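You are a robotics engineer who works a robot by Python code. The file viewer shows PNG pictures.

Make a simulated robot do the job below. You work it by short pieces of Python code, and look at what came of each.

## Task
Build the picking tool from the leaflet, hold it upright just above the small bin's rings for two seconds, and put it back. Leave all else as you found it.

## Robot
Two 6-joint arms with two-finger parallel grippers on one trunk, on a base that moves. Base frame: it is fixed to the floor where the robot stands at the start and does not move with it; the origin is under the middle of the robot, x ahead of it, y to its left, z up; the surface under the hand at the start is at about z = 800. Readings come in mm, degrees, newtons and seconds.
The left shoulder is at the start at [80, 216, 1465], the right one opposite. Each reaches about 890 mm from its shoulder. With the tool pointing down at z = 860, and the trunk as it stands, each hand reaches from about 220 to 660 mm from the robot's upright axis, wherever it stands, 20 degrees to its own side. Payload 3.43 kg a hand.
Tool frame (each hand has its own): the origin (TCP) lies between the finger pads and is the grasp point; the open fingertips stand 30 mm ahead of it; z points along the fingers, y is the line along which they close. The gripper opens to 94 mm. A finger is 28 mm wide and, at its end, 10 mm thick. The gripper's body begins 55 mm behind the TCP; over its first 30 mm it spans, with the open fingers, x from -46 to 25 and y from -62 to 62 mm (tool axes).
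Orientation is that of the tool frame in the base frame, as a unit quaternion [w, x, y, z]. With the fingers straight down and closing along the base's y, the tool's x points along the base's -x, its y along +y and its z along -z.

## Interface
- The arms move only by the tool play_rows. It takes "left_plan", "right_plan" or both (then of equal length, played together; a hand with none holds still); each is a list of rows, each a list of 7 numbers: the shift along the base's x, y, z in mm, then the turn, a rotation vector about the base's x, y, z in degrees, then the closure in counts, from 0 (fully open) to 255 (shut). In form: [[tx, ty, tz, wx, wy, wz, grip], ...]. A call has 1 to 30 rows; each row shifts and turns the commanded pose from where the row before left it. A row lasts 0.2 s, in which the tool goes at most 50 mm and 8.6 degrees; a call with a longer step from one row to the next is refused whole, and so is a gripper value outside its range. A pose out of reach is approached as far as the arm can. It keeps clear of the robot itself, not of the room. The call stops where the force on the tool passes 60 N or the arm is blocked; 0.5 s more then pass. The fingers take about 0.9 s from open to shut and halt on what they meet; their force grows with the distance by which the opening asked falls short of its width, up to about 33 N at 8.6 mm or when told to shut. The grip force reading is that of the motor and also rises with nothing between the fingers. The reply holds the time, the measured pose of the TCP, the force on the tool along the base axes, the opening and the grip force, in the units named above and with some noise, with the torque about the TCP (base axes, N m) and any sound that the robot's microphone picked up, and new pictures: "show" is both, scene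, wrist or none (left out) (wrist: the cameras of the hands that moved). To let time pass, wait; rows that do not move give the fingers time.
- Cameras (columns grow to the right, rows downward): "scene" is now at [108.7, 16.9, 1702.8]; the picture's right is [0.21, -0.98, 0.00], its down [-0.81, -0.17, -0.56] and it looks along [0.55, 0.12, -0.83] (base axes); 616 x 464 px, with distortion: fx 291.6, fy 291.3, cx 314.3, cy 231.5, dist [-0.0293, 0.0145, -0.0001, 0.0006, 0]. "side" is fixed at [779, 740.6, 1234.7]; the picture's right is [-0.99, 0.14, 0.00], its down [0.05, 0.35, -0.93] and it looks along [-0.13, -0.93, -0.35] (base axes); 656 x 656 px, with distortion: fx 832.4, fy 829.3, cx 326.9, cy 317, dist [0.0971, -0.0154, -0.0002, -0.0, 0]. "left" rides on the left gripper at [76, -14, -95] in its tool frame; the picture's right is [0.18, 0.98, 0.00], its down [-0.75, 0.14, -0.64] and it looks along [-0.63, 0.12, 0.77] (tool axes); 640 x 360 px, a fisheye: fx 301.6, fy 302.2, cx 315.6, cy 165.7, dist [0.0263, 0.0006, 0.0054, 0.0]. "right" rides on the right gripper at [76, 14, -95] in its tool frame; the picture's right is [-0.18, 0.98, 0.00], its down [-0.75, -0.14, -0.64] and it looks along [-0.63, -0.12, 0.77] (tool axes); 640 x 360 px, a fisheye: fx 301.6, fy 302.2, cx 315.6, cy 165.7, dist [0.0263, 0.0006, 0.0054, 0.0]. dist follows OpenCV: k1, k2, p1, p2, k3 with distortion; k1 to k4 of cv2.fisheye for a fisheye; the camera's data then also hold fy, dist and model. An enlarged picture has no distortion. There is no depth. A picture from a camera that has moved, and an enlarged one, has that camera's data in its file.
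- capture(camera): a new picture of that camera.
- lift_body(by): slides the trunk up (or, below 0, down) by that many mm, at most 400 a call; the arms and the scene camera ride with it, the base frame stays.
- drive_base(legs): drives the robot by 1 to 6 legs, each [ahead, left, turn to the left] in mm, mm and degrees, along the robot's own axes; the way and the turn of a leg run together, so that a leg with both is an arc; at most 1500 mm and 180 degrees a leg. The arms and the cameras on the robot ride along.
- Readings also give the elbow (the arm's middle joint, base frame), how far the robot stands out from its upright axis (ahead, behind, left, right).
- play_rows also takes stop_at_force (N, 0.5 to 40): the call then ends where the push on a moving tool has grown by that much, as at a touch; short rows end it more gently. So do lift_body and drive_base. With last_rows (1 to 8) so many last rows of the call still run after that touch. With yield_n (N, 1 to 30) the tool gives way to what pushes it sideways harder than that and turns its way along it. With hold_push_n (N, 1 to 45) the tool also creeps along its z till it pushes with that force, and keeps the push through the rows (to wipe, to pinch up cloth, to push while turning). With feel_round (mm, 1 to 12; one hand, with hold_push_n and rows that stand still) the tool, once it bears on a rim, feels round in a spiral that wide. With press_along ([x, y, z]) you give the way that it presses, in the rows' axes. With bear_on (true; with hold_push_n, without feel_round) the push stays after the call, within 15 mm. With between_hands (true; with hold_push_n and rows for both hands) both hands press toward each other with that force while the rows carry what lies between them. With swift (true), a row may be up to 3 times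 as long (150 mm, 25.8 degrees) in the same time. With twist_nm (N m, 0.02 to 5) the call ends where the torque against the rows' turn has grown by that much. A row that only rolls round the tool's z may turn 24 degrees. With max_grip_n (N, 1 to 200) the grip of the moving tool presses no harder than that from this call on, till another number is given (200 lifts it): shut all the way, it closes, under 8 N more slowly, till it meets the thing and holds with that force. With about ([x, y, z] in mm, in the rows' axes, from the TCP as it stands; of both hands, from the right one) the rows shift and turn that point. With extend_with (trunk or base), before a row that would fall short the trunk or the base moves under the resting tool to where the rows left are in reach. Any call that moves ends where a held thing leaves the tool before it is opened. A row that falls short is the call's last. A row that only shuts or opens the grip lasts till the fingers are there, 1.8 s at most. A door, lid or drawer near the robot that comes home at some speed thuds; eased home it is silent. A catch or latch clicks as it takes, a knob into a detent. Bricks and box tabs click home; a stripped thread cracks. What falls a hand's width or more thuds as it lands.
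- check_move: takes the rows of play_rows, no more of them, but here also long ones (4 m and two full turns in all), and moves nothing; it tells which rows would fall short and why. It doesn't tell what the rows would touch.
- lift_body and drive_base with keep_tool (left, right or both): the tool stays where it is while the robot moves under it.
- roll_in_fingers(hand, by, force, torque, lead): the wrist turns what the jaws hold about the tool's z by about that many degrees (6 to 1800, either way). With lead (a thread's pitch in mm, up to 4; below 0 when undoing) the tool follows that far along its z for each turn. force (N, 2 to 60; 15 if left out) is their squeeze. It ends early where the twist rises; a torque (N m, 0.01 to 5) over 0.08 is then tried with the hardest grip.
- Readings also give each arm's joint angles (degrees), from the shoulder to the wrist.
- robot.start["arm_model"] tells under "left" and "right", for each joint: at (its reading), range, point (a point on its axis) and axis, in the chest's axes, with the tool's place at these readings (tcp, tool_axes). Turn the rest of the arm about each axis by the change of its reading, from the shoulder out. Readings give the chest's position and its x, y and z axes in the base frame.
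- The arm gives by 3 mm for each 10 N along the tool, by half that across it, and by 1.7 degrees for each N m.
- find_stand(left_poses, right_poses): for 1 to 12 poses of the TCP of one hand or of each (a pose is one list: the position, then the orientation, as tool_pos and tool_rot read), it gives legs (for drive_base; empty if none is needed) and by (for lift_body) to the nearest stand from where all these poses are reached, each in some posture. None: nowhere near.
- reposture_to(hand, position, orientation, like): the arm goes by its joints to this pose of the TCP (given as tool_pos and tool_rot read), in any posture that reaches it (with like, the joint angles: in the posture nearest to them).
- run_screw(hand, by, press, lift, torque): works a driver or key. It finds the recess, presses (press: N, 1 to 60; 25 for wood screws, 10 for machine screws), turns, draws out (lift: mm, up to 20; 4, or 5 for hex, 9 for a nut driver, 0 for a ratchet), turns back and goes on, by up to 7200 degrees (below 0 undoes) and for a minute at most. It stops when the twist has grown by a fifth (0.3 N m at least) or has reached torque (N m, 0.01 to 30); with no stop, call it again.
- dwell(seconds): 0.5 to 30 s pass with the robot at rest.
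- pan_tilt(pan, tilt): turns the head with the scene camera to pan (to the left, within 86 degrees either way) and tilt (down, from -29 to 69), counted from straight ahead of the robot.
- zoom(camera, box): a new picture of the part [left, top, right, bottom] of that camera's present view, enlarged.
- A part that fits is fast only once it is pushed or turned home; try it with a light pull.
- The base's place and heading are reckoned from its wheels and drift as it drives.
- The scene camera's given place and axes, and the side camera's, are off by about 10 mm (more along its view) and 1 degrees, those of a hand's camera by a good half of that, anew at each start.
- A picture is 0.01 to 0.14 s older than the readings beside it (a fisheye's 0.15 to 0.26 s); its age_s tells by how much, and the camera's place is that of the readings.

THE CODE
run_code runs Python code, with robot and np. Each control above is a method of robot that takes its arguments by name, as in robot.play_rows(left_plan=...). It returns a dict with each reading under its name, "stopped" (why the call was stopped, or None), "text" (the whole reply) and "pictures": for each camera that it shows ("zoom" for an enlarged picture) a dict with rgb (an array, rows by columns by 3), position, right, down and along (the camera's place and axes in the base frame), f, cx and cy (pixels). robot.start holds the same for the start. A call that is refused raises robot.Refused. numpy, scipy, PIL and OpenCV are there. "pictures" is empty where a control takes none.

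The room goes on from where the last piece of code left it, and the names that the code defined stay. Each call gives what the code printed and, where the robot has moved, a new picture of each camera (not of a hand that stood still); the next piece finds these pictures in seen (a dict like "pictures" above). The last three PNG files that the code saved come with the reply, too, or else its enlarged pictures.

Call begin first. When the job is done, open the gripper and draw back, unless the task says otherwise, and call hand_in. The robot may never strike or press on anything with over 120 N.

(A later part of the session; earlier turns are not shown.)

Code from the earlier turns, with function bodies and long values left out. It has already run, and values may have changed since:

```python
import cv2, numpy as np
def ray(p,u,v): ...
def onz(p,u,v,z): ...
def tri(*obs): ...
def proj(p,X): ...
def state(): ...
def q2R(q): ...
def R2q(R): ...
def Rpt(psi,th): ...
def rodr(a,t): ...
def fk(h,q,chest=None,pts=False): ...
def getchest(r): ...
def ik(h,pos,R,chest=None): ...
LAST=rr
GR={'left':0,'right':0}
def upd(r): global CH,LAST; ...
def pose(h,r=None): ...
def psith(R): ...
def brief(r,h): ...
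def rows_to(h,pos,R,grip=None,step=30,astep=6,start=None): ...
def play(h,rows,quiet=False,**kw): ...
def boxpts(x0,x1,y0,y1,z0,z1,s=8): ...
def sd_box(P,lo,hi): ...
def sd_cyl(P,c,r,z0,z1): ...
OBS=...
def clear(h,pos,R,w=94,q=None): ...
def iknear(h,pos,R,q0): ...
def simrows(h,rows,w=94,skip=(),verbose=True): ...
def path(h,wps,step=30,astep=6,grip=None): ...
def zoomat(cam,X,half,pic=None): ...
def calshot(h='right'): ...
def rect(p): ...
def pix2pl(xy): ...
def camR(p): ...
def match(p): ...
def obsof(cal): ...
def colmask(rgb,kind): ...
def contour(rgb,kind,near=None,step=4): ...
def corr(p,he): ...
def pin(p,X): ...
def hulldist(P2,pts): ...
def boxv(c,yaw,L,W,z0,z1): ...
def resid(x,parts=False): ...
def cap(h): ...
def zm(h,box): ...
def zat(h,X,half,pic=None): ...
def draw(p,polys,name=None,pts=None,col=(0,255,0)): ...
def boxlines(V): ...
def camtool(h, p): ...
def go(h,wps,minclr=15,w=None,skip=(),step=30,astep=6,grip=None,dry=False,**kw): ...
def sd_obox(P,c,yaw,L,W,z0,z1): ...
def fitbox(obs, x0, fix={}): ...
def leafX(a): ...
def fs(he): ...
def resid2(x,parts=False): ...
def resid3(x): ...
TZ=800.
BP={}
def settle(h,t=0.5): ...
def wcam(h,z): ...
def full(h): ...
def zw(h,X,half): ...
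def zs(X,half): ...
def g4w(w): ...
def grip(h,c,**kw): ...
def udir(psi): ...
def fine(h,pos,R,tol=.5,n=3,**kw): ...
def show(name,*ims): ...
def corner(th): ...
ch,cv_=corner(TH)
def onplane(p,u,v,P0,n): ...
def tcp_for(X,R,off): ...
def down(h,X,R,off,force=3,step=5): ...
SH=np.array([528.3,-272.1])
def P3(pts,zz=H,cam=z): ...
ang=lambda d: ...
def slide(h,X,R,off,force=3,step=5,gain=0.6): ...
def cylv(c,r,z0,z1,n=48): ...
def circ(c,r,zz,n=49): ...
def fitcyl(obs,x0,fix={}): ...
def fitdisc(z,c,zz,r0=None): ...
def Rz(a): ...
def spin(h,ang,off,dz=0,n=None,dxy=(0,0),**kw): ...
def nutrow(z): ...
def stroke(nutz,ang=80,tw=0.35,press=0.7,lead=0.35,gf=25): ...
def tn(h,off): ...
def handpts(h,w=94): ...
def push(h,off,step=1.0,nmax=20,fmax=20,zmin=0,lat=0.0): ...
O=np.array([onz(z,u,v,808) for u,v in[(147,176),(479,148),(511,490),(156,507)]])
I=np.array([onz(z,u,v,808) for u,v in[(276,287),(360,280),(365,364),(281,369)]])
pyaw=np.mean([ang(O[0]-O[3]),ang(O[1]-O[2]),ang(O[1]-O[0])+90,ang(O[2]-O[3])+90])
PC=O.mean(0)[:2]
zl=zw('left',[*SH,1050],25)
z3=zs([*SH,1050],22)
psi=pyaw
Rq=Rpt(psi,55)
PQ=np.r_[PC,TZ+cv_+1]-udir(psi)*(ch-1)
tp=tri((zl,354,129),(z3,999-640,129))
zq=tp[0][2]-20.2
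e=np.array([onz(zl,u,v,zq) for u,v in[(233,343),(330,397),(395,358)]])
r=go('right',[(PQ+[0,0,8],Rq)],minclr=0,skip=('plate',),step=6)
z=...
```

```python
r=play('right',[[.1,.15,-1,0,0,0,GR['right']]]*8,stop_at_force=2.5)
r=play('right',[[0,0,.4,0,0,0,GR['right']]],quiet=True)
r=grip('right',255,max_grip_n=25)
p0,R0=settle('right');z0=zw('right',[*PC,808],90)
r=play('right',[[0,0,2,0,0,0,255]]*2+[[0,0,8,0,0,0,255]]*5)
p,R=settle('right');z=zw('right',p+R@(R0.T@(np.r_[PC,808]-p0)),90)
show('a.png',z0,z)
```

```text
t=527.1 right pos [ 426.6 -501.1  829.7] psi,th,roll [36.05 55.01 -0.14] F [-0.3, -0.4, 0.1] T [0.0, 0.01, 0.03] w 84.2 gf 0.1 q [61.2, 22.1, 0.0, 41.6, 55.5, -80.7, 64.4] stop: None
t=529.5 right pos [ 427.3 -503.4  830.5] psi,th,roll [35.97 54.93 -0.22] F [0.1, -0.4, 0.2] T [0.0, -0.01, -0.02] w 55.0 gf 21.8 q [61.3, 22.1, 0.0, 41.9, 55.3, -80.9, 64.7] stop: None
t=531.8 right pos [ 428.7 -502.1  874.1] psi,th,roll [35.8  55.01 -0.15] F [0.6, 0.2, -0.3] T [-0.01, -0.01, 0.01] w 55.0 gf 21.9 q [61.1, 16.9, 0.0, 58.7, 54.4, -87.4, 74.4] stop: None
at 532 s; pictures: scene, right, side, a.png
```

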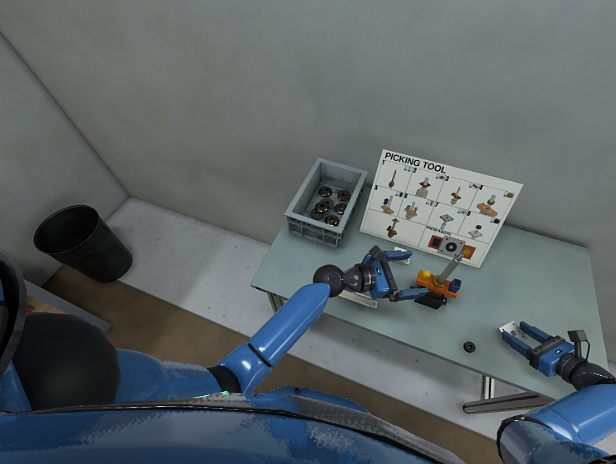

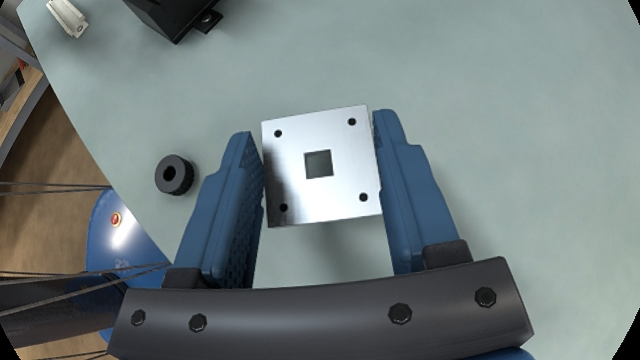

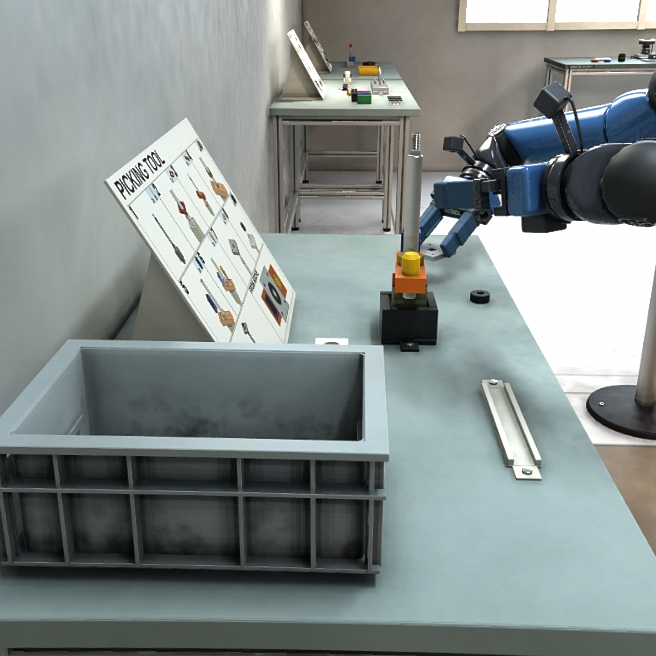

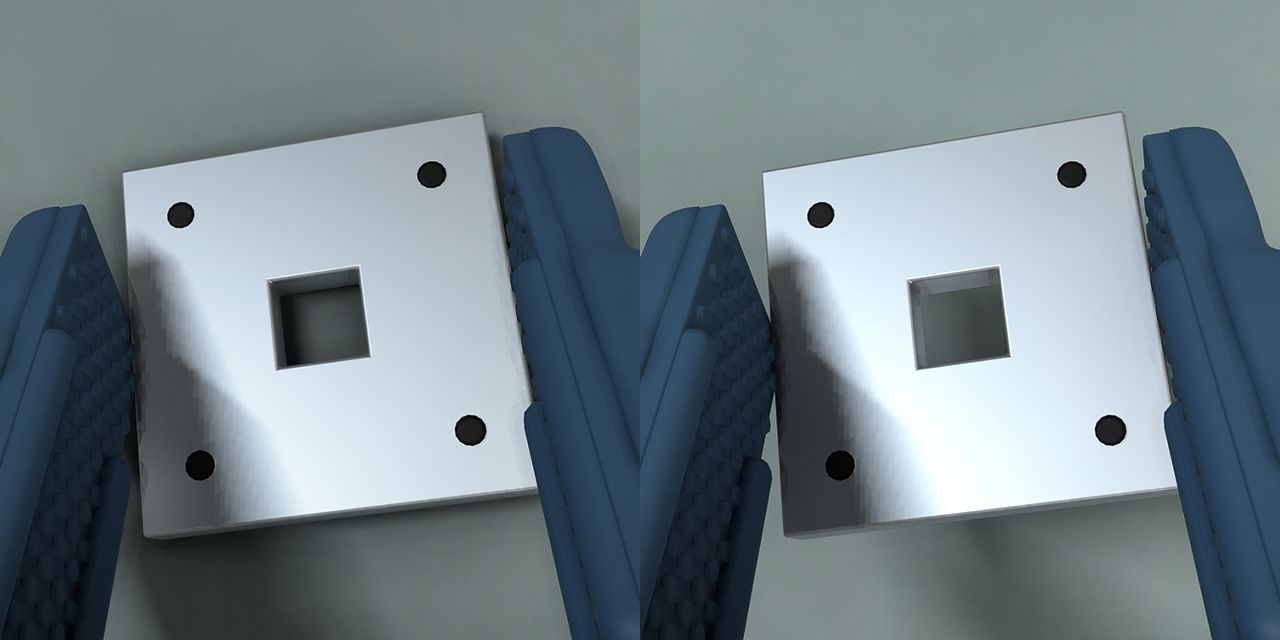

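```python
I=np.array([onz(z0,u,v,808) for u,v in[(267,280),(360,265),(371,357),(276,370)]]);O=np.array([onz(z0,u,v,808) for u,v in[(123,172),(483,112),(143,536)]])
qy=np.mean([ang(O[0]-O[2]),ang(O[1]-O[0])+90]);print(qy,psith(R0),np.linalg.norm(I-np.roll(I,1,0),axis=1))
QT=R0.T@(I.mean(0)-[0,0,8]-p0);print(QT)
OBS.pop('plate')
r=upd(robot.lift_body(by=62));brief(r,'right');brief(r,'left');print(r['trunk travel left (down, up)'])
TOP=np.array([528.5,-271.5]);Rp=Rz(80-qy)@R0
r=go('right',[([470,-430,1080],Rz(8)@R0),([510,-340,1112],Rz(60-qy)@R0),(tcp_for([*TOP,1080],Rp,QT),Rp)],minclr=8,step=15,astep=3)
if r:
    p,R=settle('right');X=p+R@QT;print(X);z=zw('right',X,50);settle('left');zl=zw('left',[*TOP,1065],45)
    show('a.png',draw(z,[circ(X,4.2,1068)]),zl)
```

```text
35.69553163009461 [35.96 54.95 -0.16] [13.54 13.73 13.72 13.63]
[-15.42  -0.11  30.13]
t=533.6 right pos [ 427.8 -501.8  936.2] psi,th,roll [35.8  55.01 -0.15] F [0.5, 0.3, -0.3] T [0.0, 0.03, -0.01] w 55.0 gf 22.2 q [61.2, 16.8, 0.0, 59.3, 54.4, -87.7, 74.6] stop: None
t=533.6 left pos [ 469.6 -149.8 1085.5] psi,th,roll [-66.29  77.89  -0.14] F [0.4, 0.6, -0.6] T [0.0, 0.0, 0.03] w 93.8 gf 0.1 q [-30.4, 0.4, 0.0, 94.2, 64.8, -39.5, 112.7] stop: None
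[-835.0, 5.0]
  sim: margin -0 err 0.0 maxdq 4 endq [  30   21    0   84   58 -115   92] [(('fing', 'shaft'), 25), (('body', 'shaft'), 86), (('fing', 'bnut'), 119), (('fing', 'table'), 119)]
NOT MOVED
at 534 s; pictures: scene, right, left, side
```

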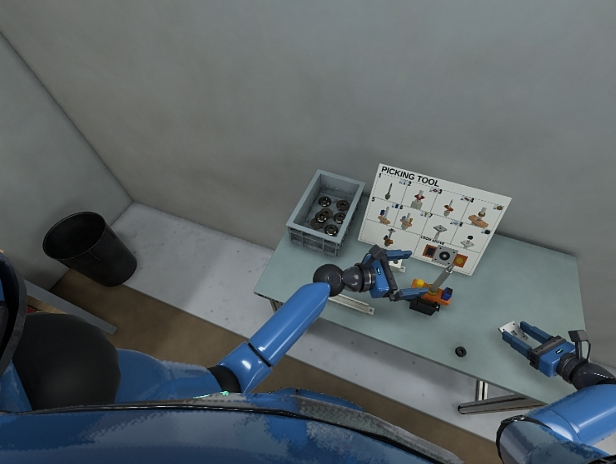

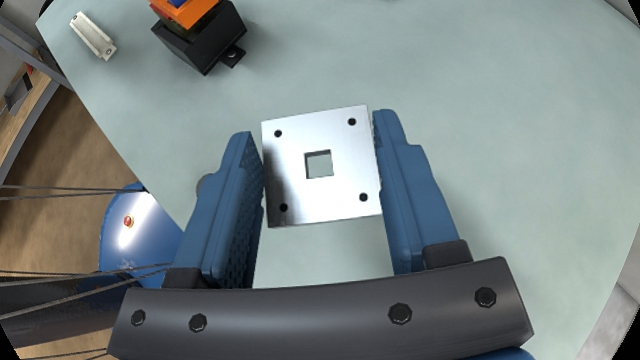

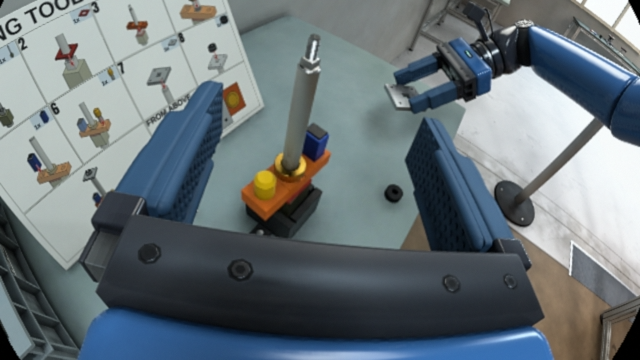

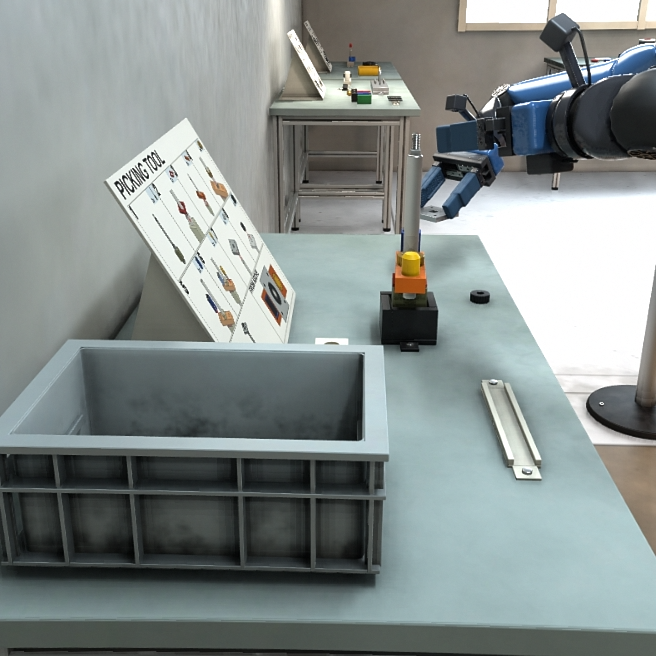

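```python
Rp2=Rz(70-qy)@R0
for zz in(1052,1040): print([(np.round(q).astype(int).tolist(),round(m,1)) for q,m in ik('right',tcp_for([*TOP,zz],Rp,QT),Rp)])
r=go('right',[([470,-430,1080],Rz(8)@R0),([510,-340,1112],Rz(60-qy)@R0),(tcp_for([*TOP,1080],Rp2,QT),Rp2)],minclr=8,step=15,astep=3)
if r:
    p,R=settle('right');X=p+R@QT;print(X);z=zw('right',X,50);settle('left');zl=zw('left',[*TOP,1065],45)
    show('a.png',draw(z,[circ(X,4.2,1068)]),zl)
```

```text
[([30, 21, 0, 80, 56, -112, 88], np.float64(2.5)), ([30, 21, 0, 80, -124, 112, -92], np.float64(2.5))]
[([30, 21, 0, 78, 56, -111, 86], np.float64(3.7)), ([30, 21, 0, 78, -124, 111, -94], np.float64(3.7))]
  sim: margin 6 err 0.0 maxdq 4 endq [  31   16    0   92   58 -109   99] [(('fing', 'shaft'), 25), (('body', 'shaft'), 86), (('fing', 'bnut'), 119), (('fing', 'table'), 119)]
t=538.7 right pos [ 524.  -287.4 1111.7] psi,th,roll [70.11 54.86 -0.23] F [-0.1, 0.0, -0.4] T [0.0, 0.0, 0.03] w 55.0 gf 22.2 q [30.6, 16.3, 0.0, 92.0, 58.1, -109.1, 99.7] stop: None
[ 529.08 -272.65 1080.82]
at 540 s; pictures: scene, right, side, a.png
```

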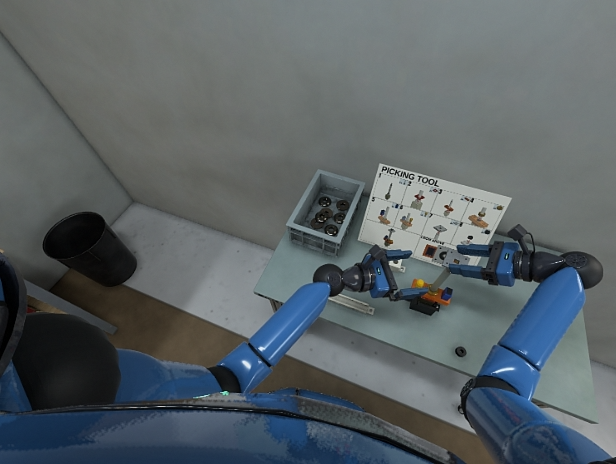

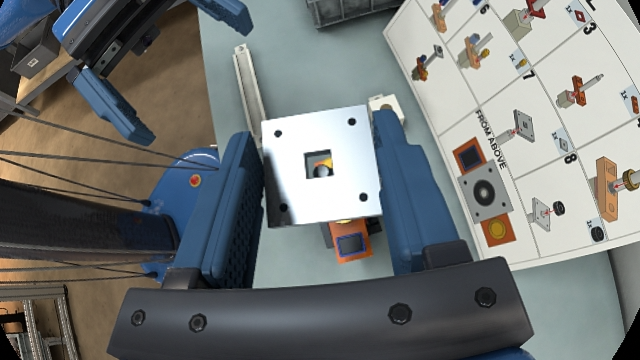

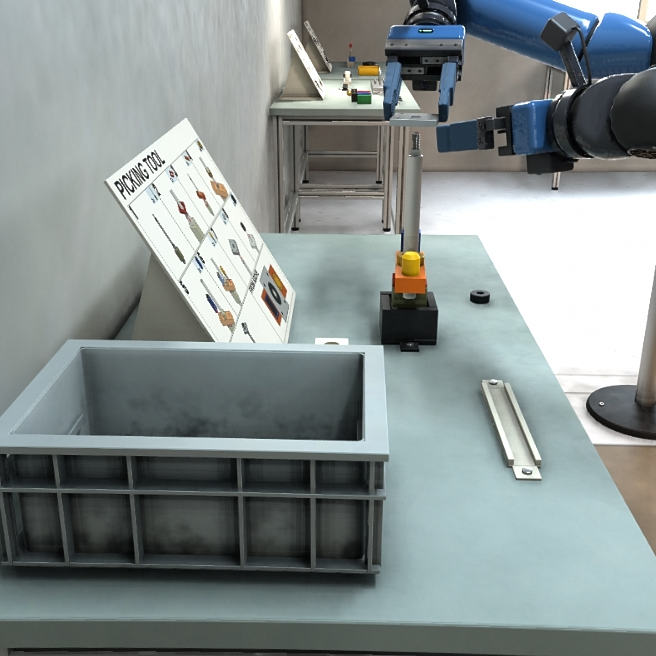

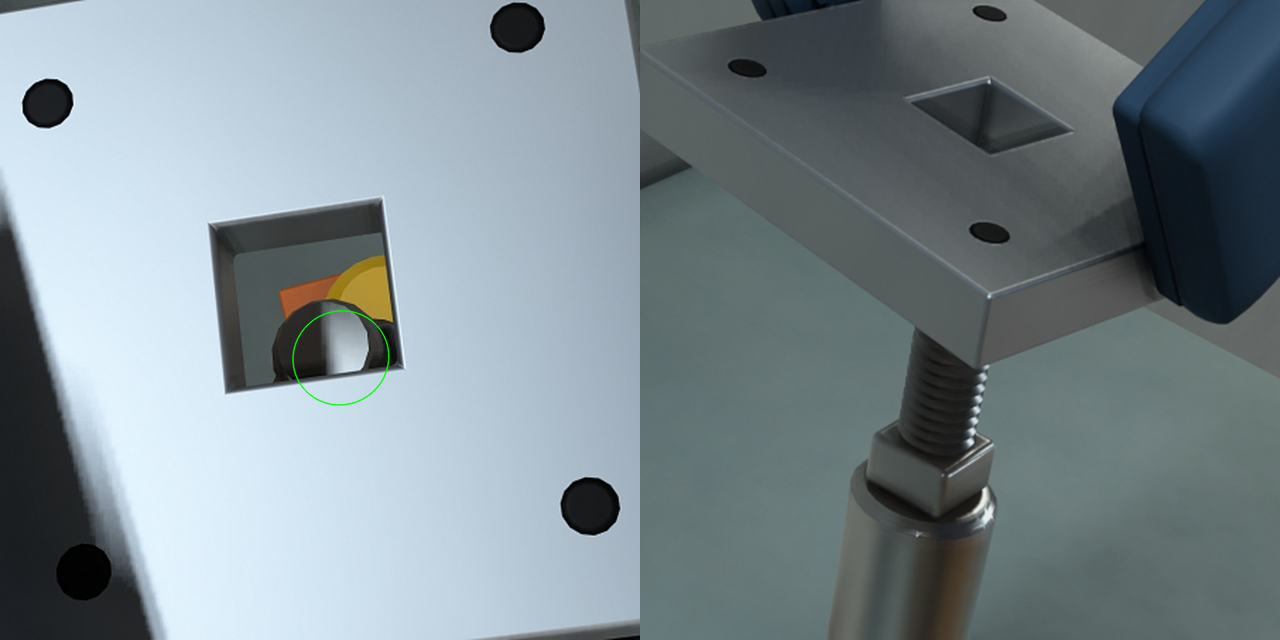

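```python
t=onz(z,325,347,1068);d=t-X;print(t,d)
r=play('right',[[float(d[0])/2,float(d[1])/2,-4,0,0,0,255]]*2+[[0,0,-2,0,0,0,255]]*7,stop_at_force=3)
if not r['stopped']:
    p,R=pose('right');a=80.1-(psith(R)[0]+qy-psith(R0)[0])
    r=spin('right',a,QT,dz=-6,n=5,stop_at_force=3)
p,R=settle('right');X=p+R@QT;print(X,psith(R));z=zw('right',X+[0,0,8],35);settle('left');zl=zw('left',[*TOP,1055],45)
show('a.png',draw(z,[circ(X,4.2,1068)]),zl,zs([*TOP,1052],30))
```

```text
[ 528.31 -271.21 1068.  ] [ -0.77   1.44 -12.82]
t=541.8 right pos [ 521.2 -283.8 1089. ] psi,th,roll [69.97 54.84 -0.3 ] F [-0.7, 0.2, -0.8] T [0.01, -0.04, -0.06] w 55.0 gf 21.6 q [30.5, 15.1, 0.0, 89.6, 57.2, -107.1, 96.6] stop: None
t=543.3 right pos [ 526.1 -285.9 1082. ] psi,th,roll [80.54 54.99 -0.44] F [0.5, 0.5, 0.1] T [-0.03, 0.02, 0.02] w 55.0 gf 22.1 q [29.3, 20.4, 0.0, 80.7, 56.5, -112.7, 88.2] stop: None
[ 528.39 -269.69 1052.76] [80.49 54.98 -0.45]
at 544 s; pictures: scene, right, side, a.png
```

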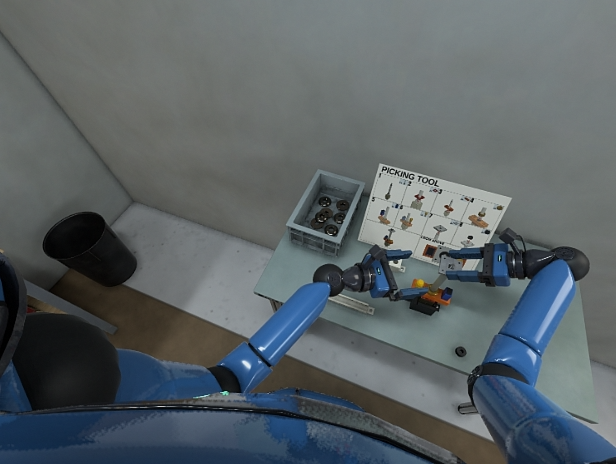

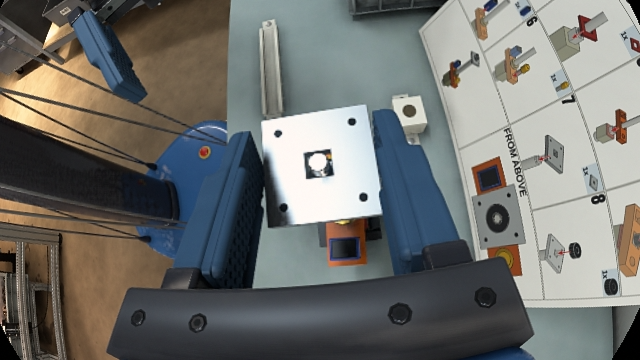

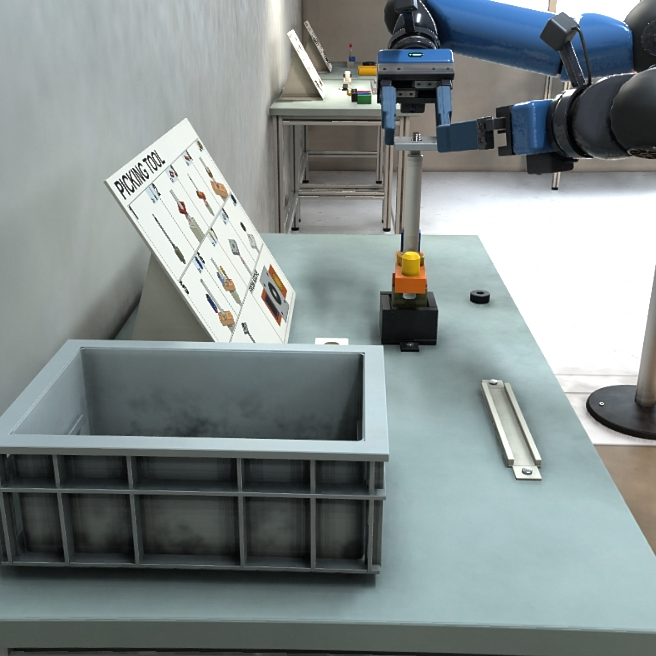

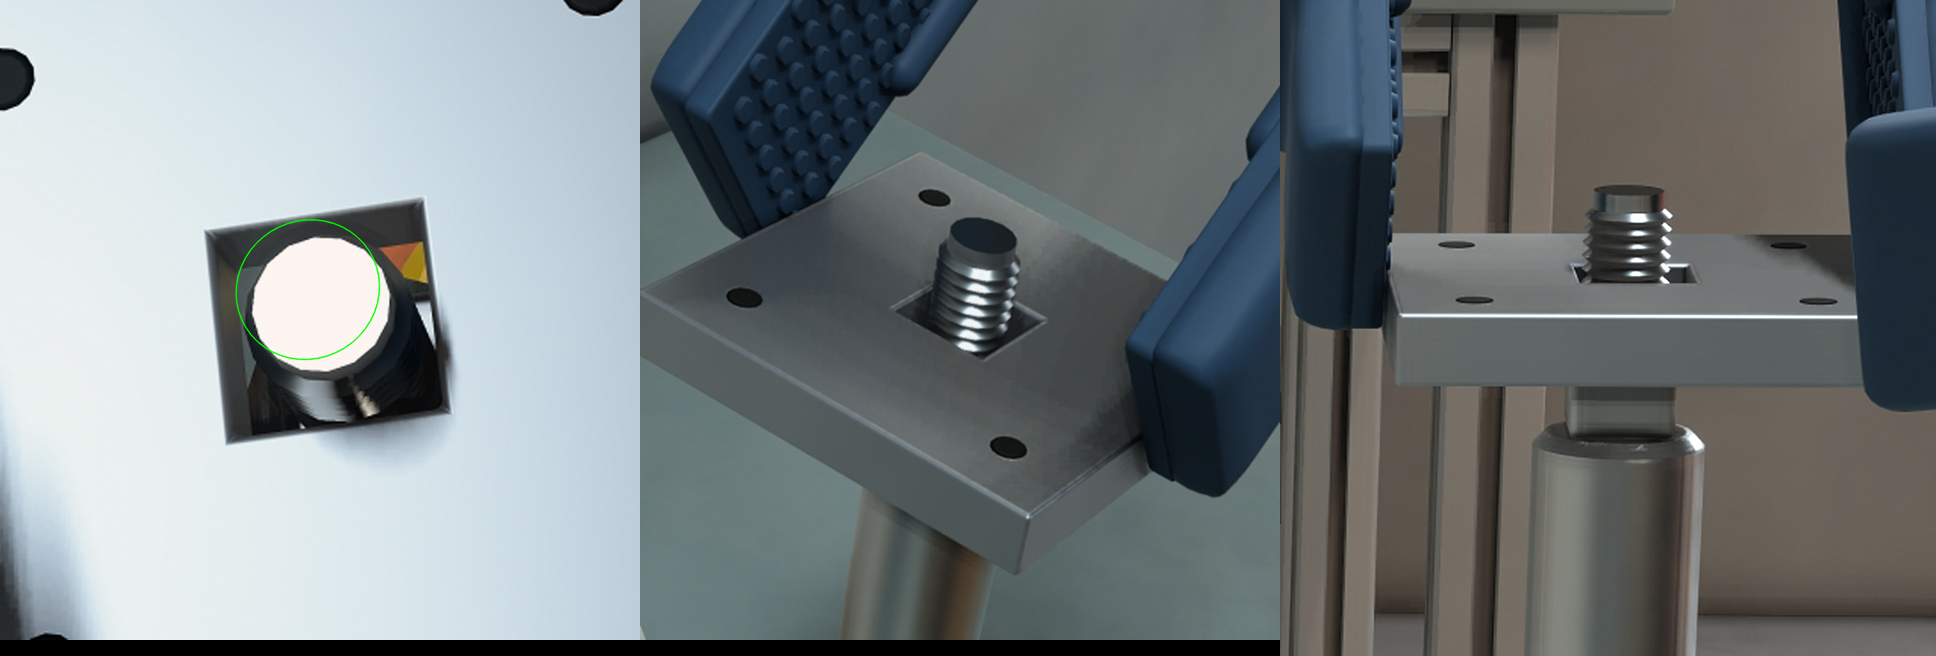

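```python
t=onz(z,321,304,1068);d=t-X;print(t,d)
r=play('right',[[float(d[0])/2,float(d[1])/2,-1,0,0,-.15,255]]*2,about=[float(v) for v in R@QT],quiet=True)
r=play('right',[[0,0,-1,0,0,0,255]]*15,stop_at_force=4)
p,R=settle('right');X=p+R@QT;print(X,psith(R),LAST['right_wrist_force']);z=zw('right',X+[0,0,8],35);settle('left');zl=zw('left',[*TOP,1050],45)
show('a.png',draw(z,[circ(X,4.2,1068)]),zl,zs([*TOP,1052],30))
```

```text
[ 528.91 -270.84 1068.  ] [ 0.53 -1.15 15.24]
t=547.7 right pos [ 527.  -286.5 1072.4] psi,th,roll [80.57 55.08 -0.16] F [-0.2, -0.7, 2.0] T [0.01, 0.01, -0.03] w 55.0 gf 21.9 q [29.5, 20.5, 0.0, 78.6, 56.0, -111.7, 86.3] stop: stopped in row 12 (right hand): the force on the tool changed by as much as was asked; the commanded pose now lies on the row's line, as far along as the tool got
   > stopped in row 12 (right hand): the force on the tool changed by as much as was asked; the commanded pose now lies on the row's line, as far along as the tool got
[ 529.45 -271.1  1042.4 ] [80.59 55.12 -0.16] [-0.9, -0.4, 1.2]
at 549 s; pictures: scene, right, side, a.png
```

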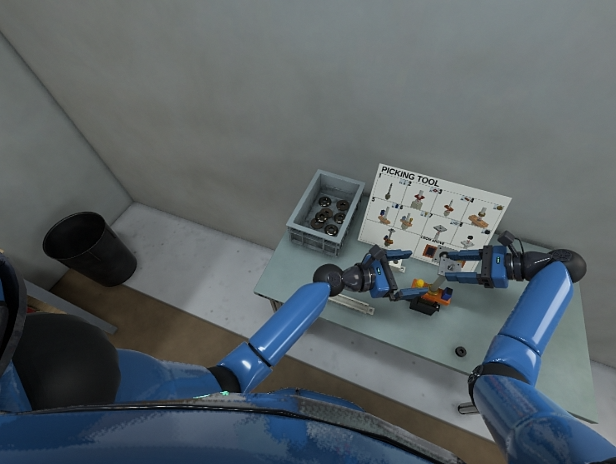

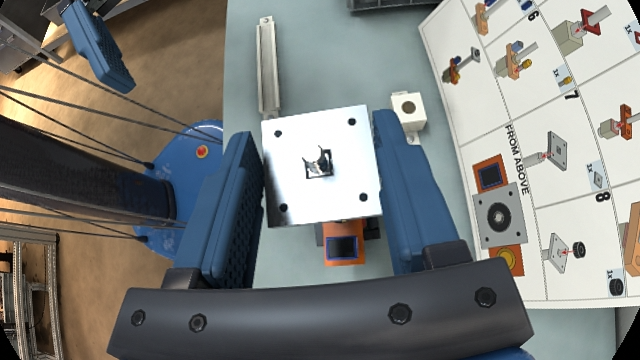

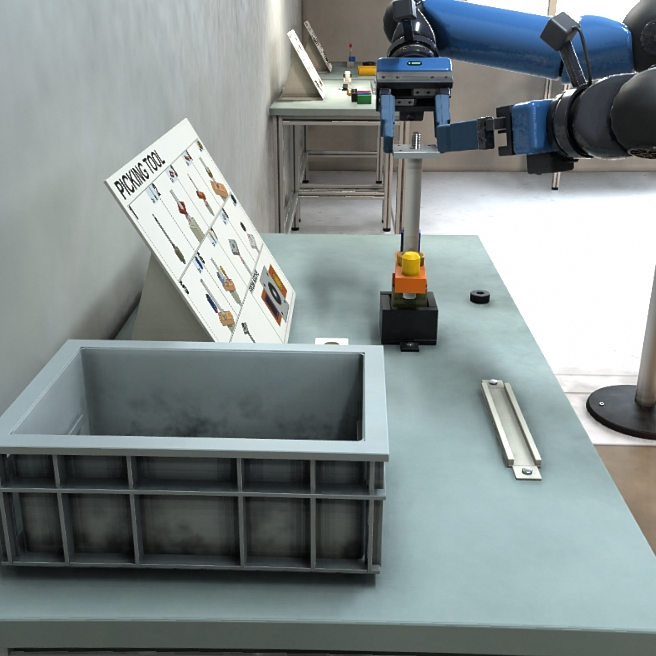

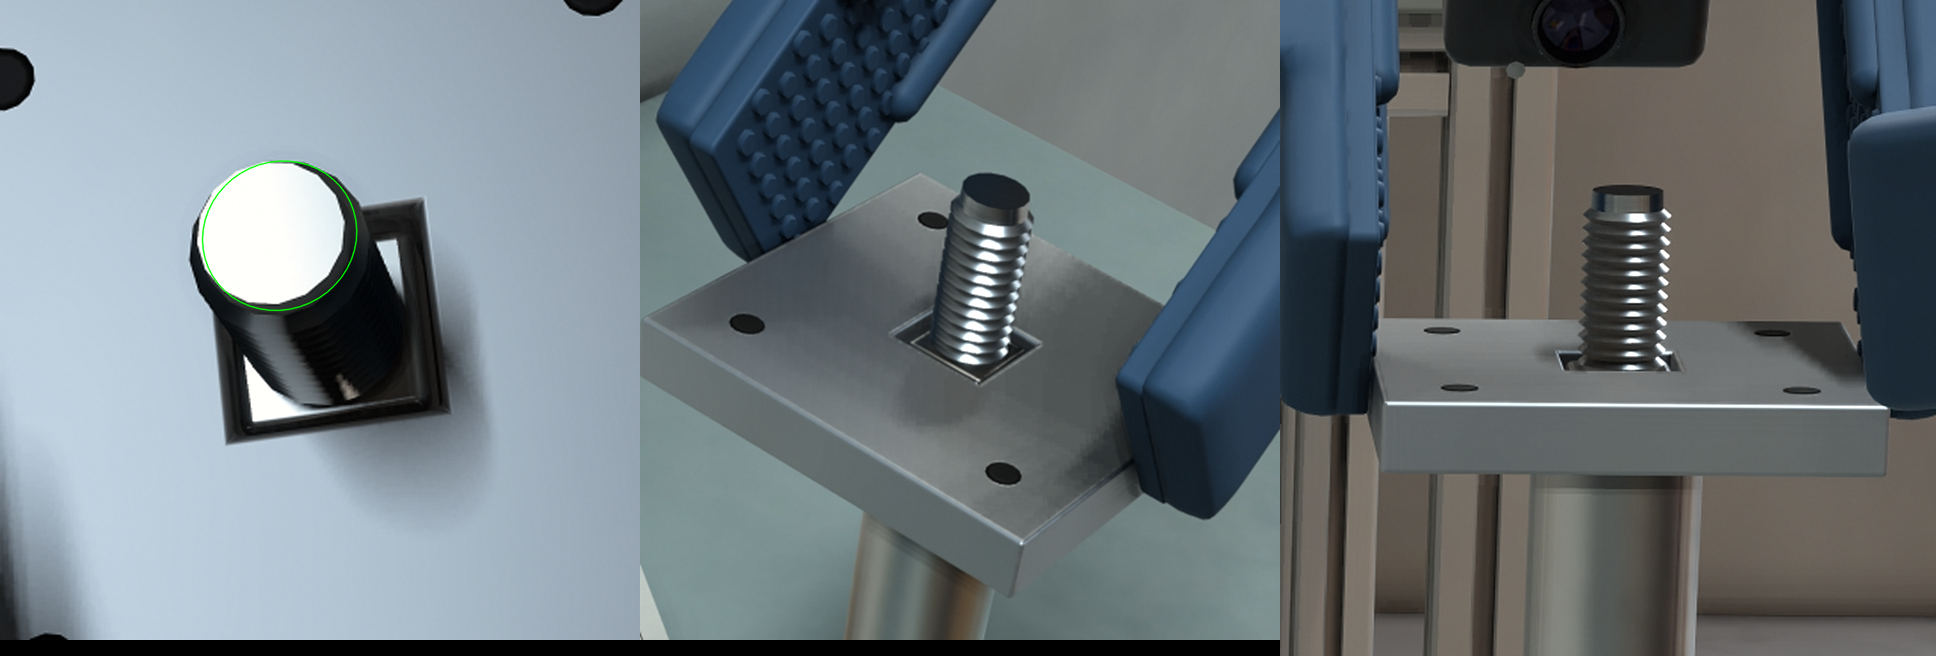

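```python
r=grip('right',g4w(88))
p,R=pose('right')
OBS['plate']=lambda P:sd_obox(P,TOP,-10,55,55,1041,1050)
r=go('right',[(p-udir(80)*25,Rz(-4)@R),(p-udir(75)*70,Rz(-15)@R)],minclr=6,step=8,astep=2)
if r:
    settle('right');zr=zw('right',[*TOP,1050],60);show('b.png',zr)
    grip('right',g4w(52))
    BN=np.array([390,-389.5]);psi=35;Rn=Rpt(psi,55);PN=np.r_[BN,TZ+cv_+1.5]-udir(psi)*(ch-0.5)
    r=go('right',[([440,-400,1000],Rpt(45,55)),(PN+[0,0,45],Rn)],minclr=15)
    if r:
        p,R=settle('right');z=zw('right',[*BN,810],50);z3=zs([*BN,808],25)
        show('a.png',z,z3)
        print(robot.check_move(right_plan=path('right',[(PN,Rn)],4000,170))['text'])
```

```text
t=549.8 right pos [ 527.2 -286.5 1072. ] psi,th,roll [80.57 55.08 -0.16] F [-0.3, 0.1, -0.9] T [0.02, 0.04, 0.01] w 88.2 gf 0.0 q [29.5, 20.5, 0.0, 78.5, 55.9, -111.6, 86.2] stop: None
  sim: margin 4 err 0.0 maxdq 1 endq [  39   18    0   83   56 -108   90] [(('fing', 'plate'), 14), (('fing', 'shaft'), 33), (('body', 'plate'), 62), (('body', 'shaft'), 69)]
t=552.3 right pos [ 507.5 -353.6 1069.5] psi,th,roll [65.39 54.96 -0.1 ] F [0.8, 0.0, 0.5] T [-0.02, 0.02, -0.03] w 88.2 gf 0.1 q [39.1, 17.1, 0.0, 83.4, 56.3, -107.9, 90.5] stop: None
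t=555.1 right pos [ 507.1 -354.5 1070. ] psi,th,roll [65.49 54.85 -0.3 ] F [0.1, 0.3, -0.6] T [0.0, -0.01, -0.01] w 56.1 gf 0.0 q [39.2, 17.2, 0.0, 83.2, 56.3, -108.0, 90.5] stop: None
  sim: margin 10 err 0.0 maxdq 5 endq [ 60   0   0  69  55 -82  70] [(('fing', 'plate'), 33), (('fing', 'bnut'), 34), (('fing', 'table'), 46), (('fing', 'shaft'), 59)]
t=557.4 right pos [ 377.6 -399.4  874.8] psi,th,roll [35.03 55.13  0.31] F [0.7, -0.4, 0.0] T [0.02, 0.01, 0.02] w 51.9 gf 0.0 q [60.4, 0.2, 0.0, 68.7, 55.6, -82.2, 69.4] stop: None
every row is in reach
at 558 s; pictures: scene, right, side, b.png, a.png
```

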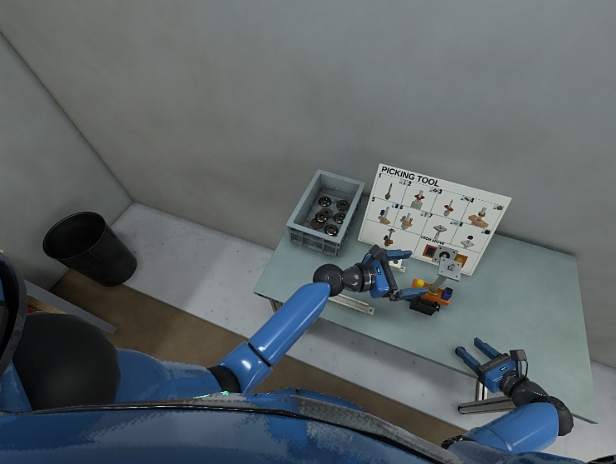

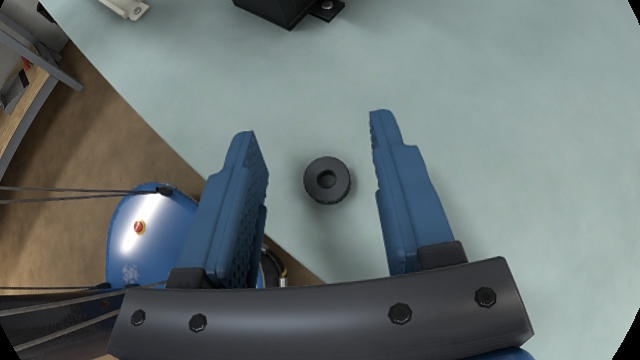

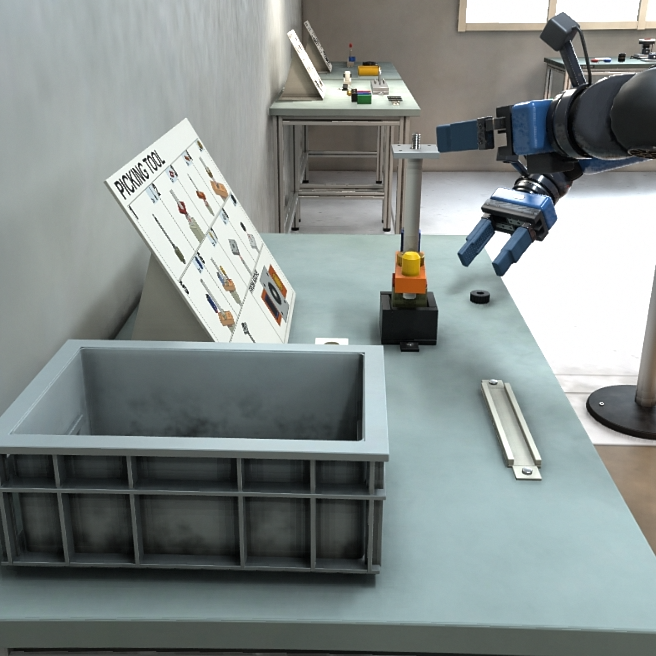

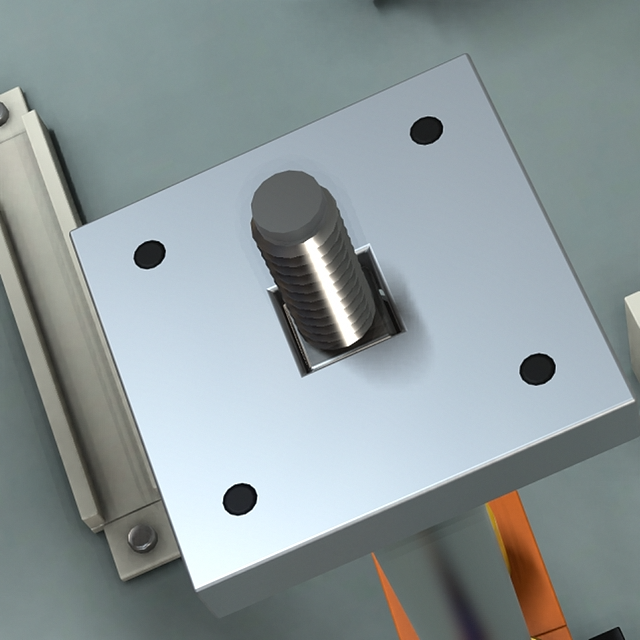

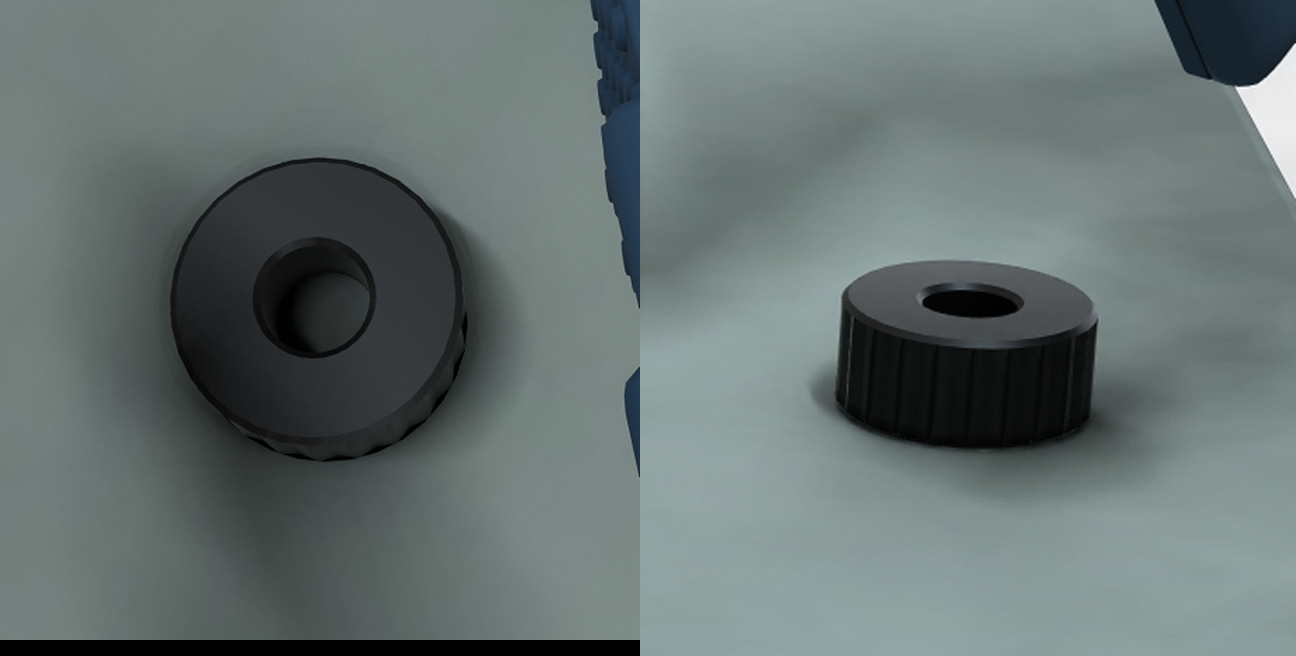

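```python
t=tri((z,314.5,298),(z3,970-640,299));print(t)
BH=812.5
c=onz(z,314.5,298,BH);print(c,'OD',np.linalg.norm(onz(z,171,300,BH-.6)-onz(z,463,298,BH-.6)),'chamfer',np.linalg.norm(onz(z,253,298,BH)-onz(z,376,298,BH)))
BN=c[:2];PN=np.r_[BN,TZ+cv_+1.5]-udir(psi)*(ch-0.5)
r=play('right',rows_to('right',PN+[0,0,5],Rn,start=(p,R),step=8),stop_at_force=4)
p,R=settle('right');z=zw('right',[*BN,810],50);print(p-PN)
show('a.png',z)
```

```text
(array([ 391.42, -388.43,  812.05]), array([0.17, 0.17]))
[ 391.52 -388.58  812.5 ] OD 28.88060836058224 chamfer 12.131842818860646
t=559.9 right pos [ 379.  -397.3  836.7] psi,th,roll [35.1  54.82  0.1 ] F [-0.7, -0.3, -0.8] T [-0.01, 0.0, 0.0] w 51.9 gf 0.0 q [59.6, 4.1, 0.0, 56.1, 56.8, -76.7, 62.7] stop: None
[1.1  0.98 5.77]
at 560 s; pictures: scene, right, side, a.png
```

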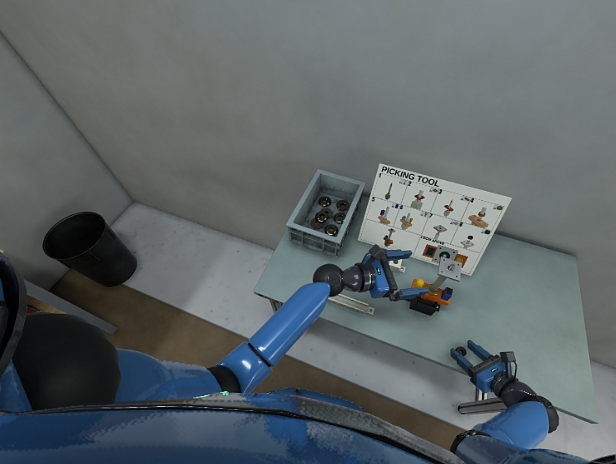

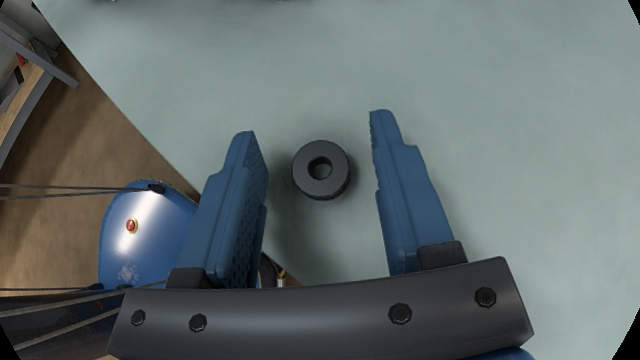

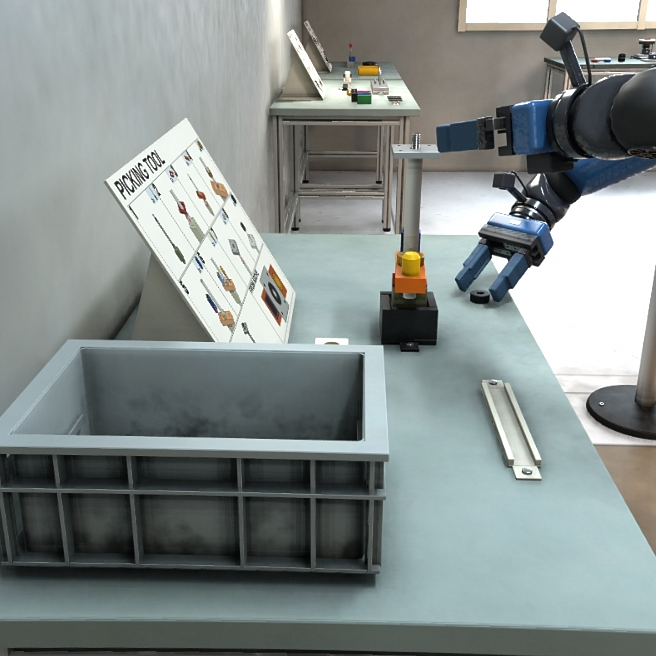

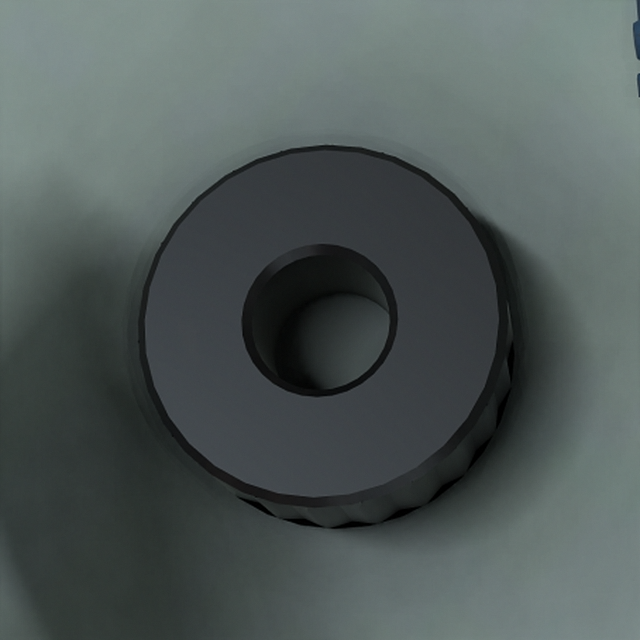

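```python
BH=812
c=onz(z,320,320,BH);d=np.r_[c[:2],TZ+cv_+1.5]-udir(psi)*(ch-0.5)-p;print(c,d)
r=play('right',[[*map(float,d/4),0,0,0,GR['right']]]*4,stop_at_force=3)
r=grip('right',255,max_grip_n=22)
p0,R0=settle('right');z0=zw('right',[*BN,810],50)
r=play('right',[[0,0,2,0,0,0,255]]*2+[[0,0,8,0,0,0,255]]*4)
p,R=settle('right');z=zw('right',p+R@(R0.T@(np.r_[BN,810]-p0)),50)
show('a.png',z0,z)
```

```text
[ 391.19 -388.72  812.  ] [-1.43 -1.12 -5.77]
t=561.5 right pos [ 375.9 -397.6  831.9] psi,th,roll [35.1  54.82  0.1 ] F [1.1, -0.2, 0.0] T [-0.02, 0.0, 0.01] w 51.9 gf 0.0 q [60.2, 4.6, 0.0, 54.7, 56.7, -76.6, 61.6] stop: None
t=563.0 right pos [ 376.2 -397.3  831.7] psi,th,roll [35.07 54.77  0.09] F [-0.5, 0.0, 0.8] T [0.01, -0.02, 0.02] w 27.4 gf 18.2 q [60.1, 4.7, 0.0, 54.5, 56.8, -76.5, 61.6] stop: None
t=565.1 right pos [ 377.1 -396.5  867.5] psi,th,roll [35.07 54.77  0.09] F [-0.6, -0.1, -0.1] T [0.01, 0.01, 0.02] w 27.4 gf 18.6 q [60.1, 0.4, 0.0, 67.6, 55.3, -81.3, 69.0] stop: None
at 566 s; pictures: scene, right, side, a.png
```

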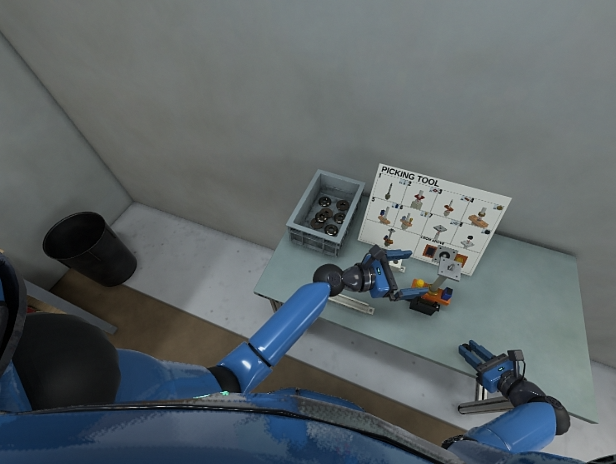

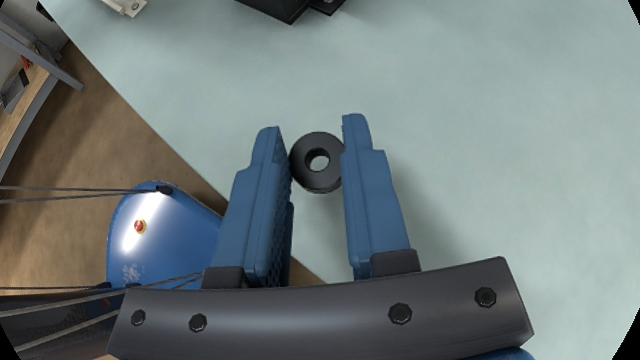

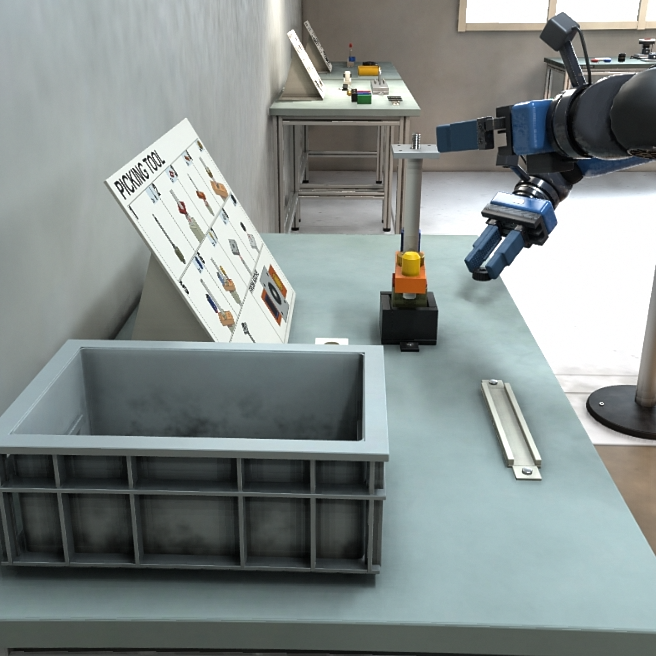

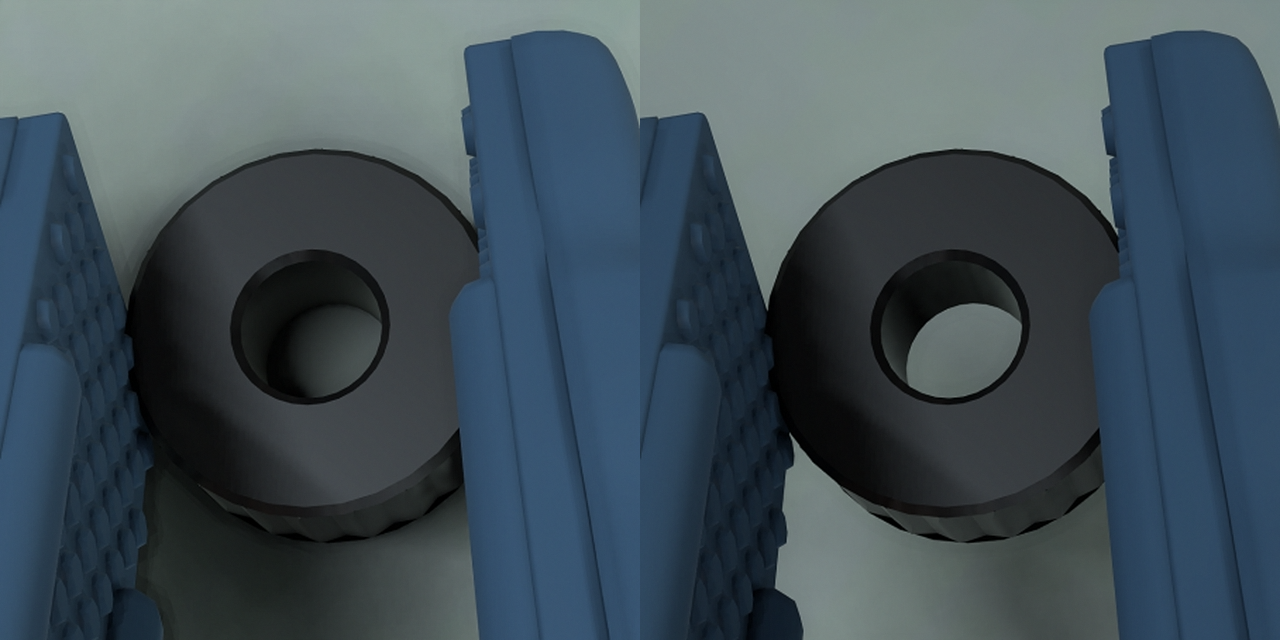

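```python
c=onz(z0,310.5,327,BH);KT=R0.T@(np.r_[c[:2],800]-p0);print(KT,psith(R0))
OBS.pop('bnut')
Rk=Rz(72-psith(R0)[0])@R0
TOP=np.array([528.7,-271.0])
r=go('right',[([440,-400,1000],Rz(8)@R0),([490,-350,1112],Rz(20)@R0),(tcp_for([*TOP,1080],Rk,KT),Rk)],minclr=8,step=15,astep=3)
if r:
    slide('right',[*TOP,1073],Rk,KT,gain=.5,step=3)
    p,R=BP['right'][:2];X=p+R@KT;z=zw('right',X+[0,0,8],30);settle('left');zl=zw('left',[*TOP,1068],40)
    show('a.png',draw(z,[circ(X,4.2,1068.3)]),zl,zs([*TOP,1068],25))
```

```text
[-15.61  -0.16  31.98] [35.03 54.76  0.04]
  sim: margin 5 err 0.0 maxdq 3 endq [  31   17    0   91   58 -110   98] [(('fing', 'shaft'), 17), (('fing', 'plate'), 32), (('fing', 'table'), 52), (('body', 'plate'), 81)]
t=571.0 right pos [ 523.4 -287.9 1112. ] psi,th,roll [71.91 55.01 -0.15] F [-0.5, 0.2, 0.2] T [0.02, 0.04, -0.03] w 27.4 gf 18.9 q [30.7, 16.9, 0.0, 91.2, 58.6, -110.3, 98.5] stop: None
  part at [ 528.21 -271.01 1072.08] [72.03 54.79 -0.02] F [0.5, 0.1, -0.5] T [0.02, -0.01, -0.01] w 27.4
at 573 s; pictures: scene, right, side, a.png
```

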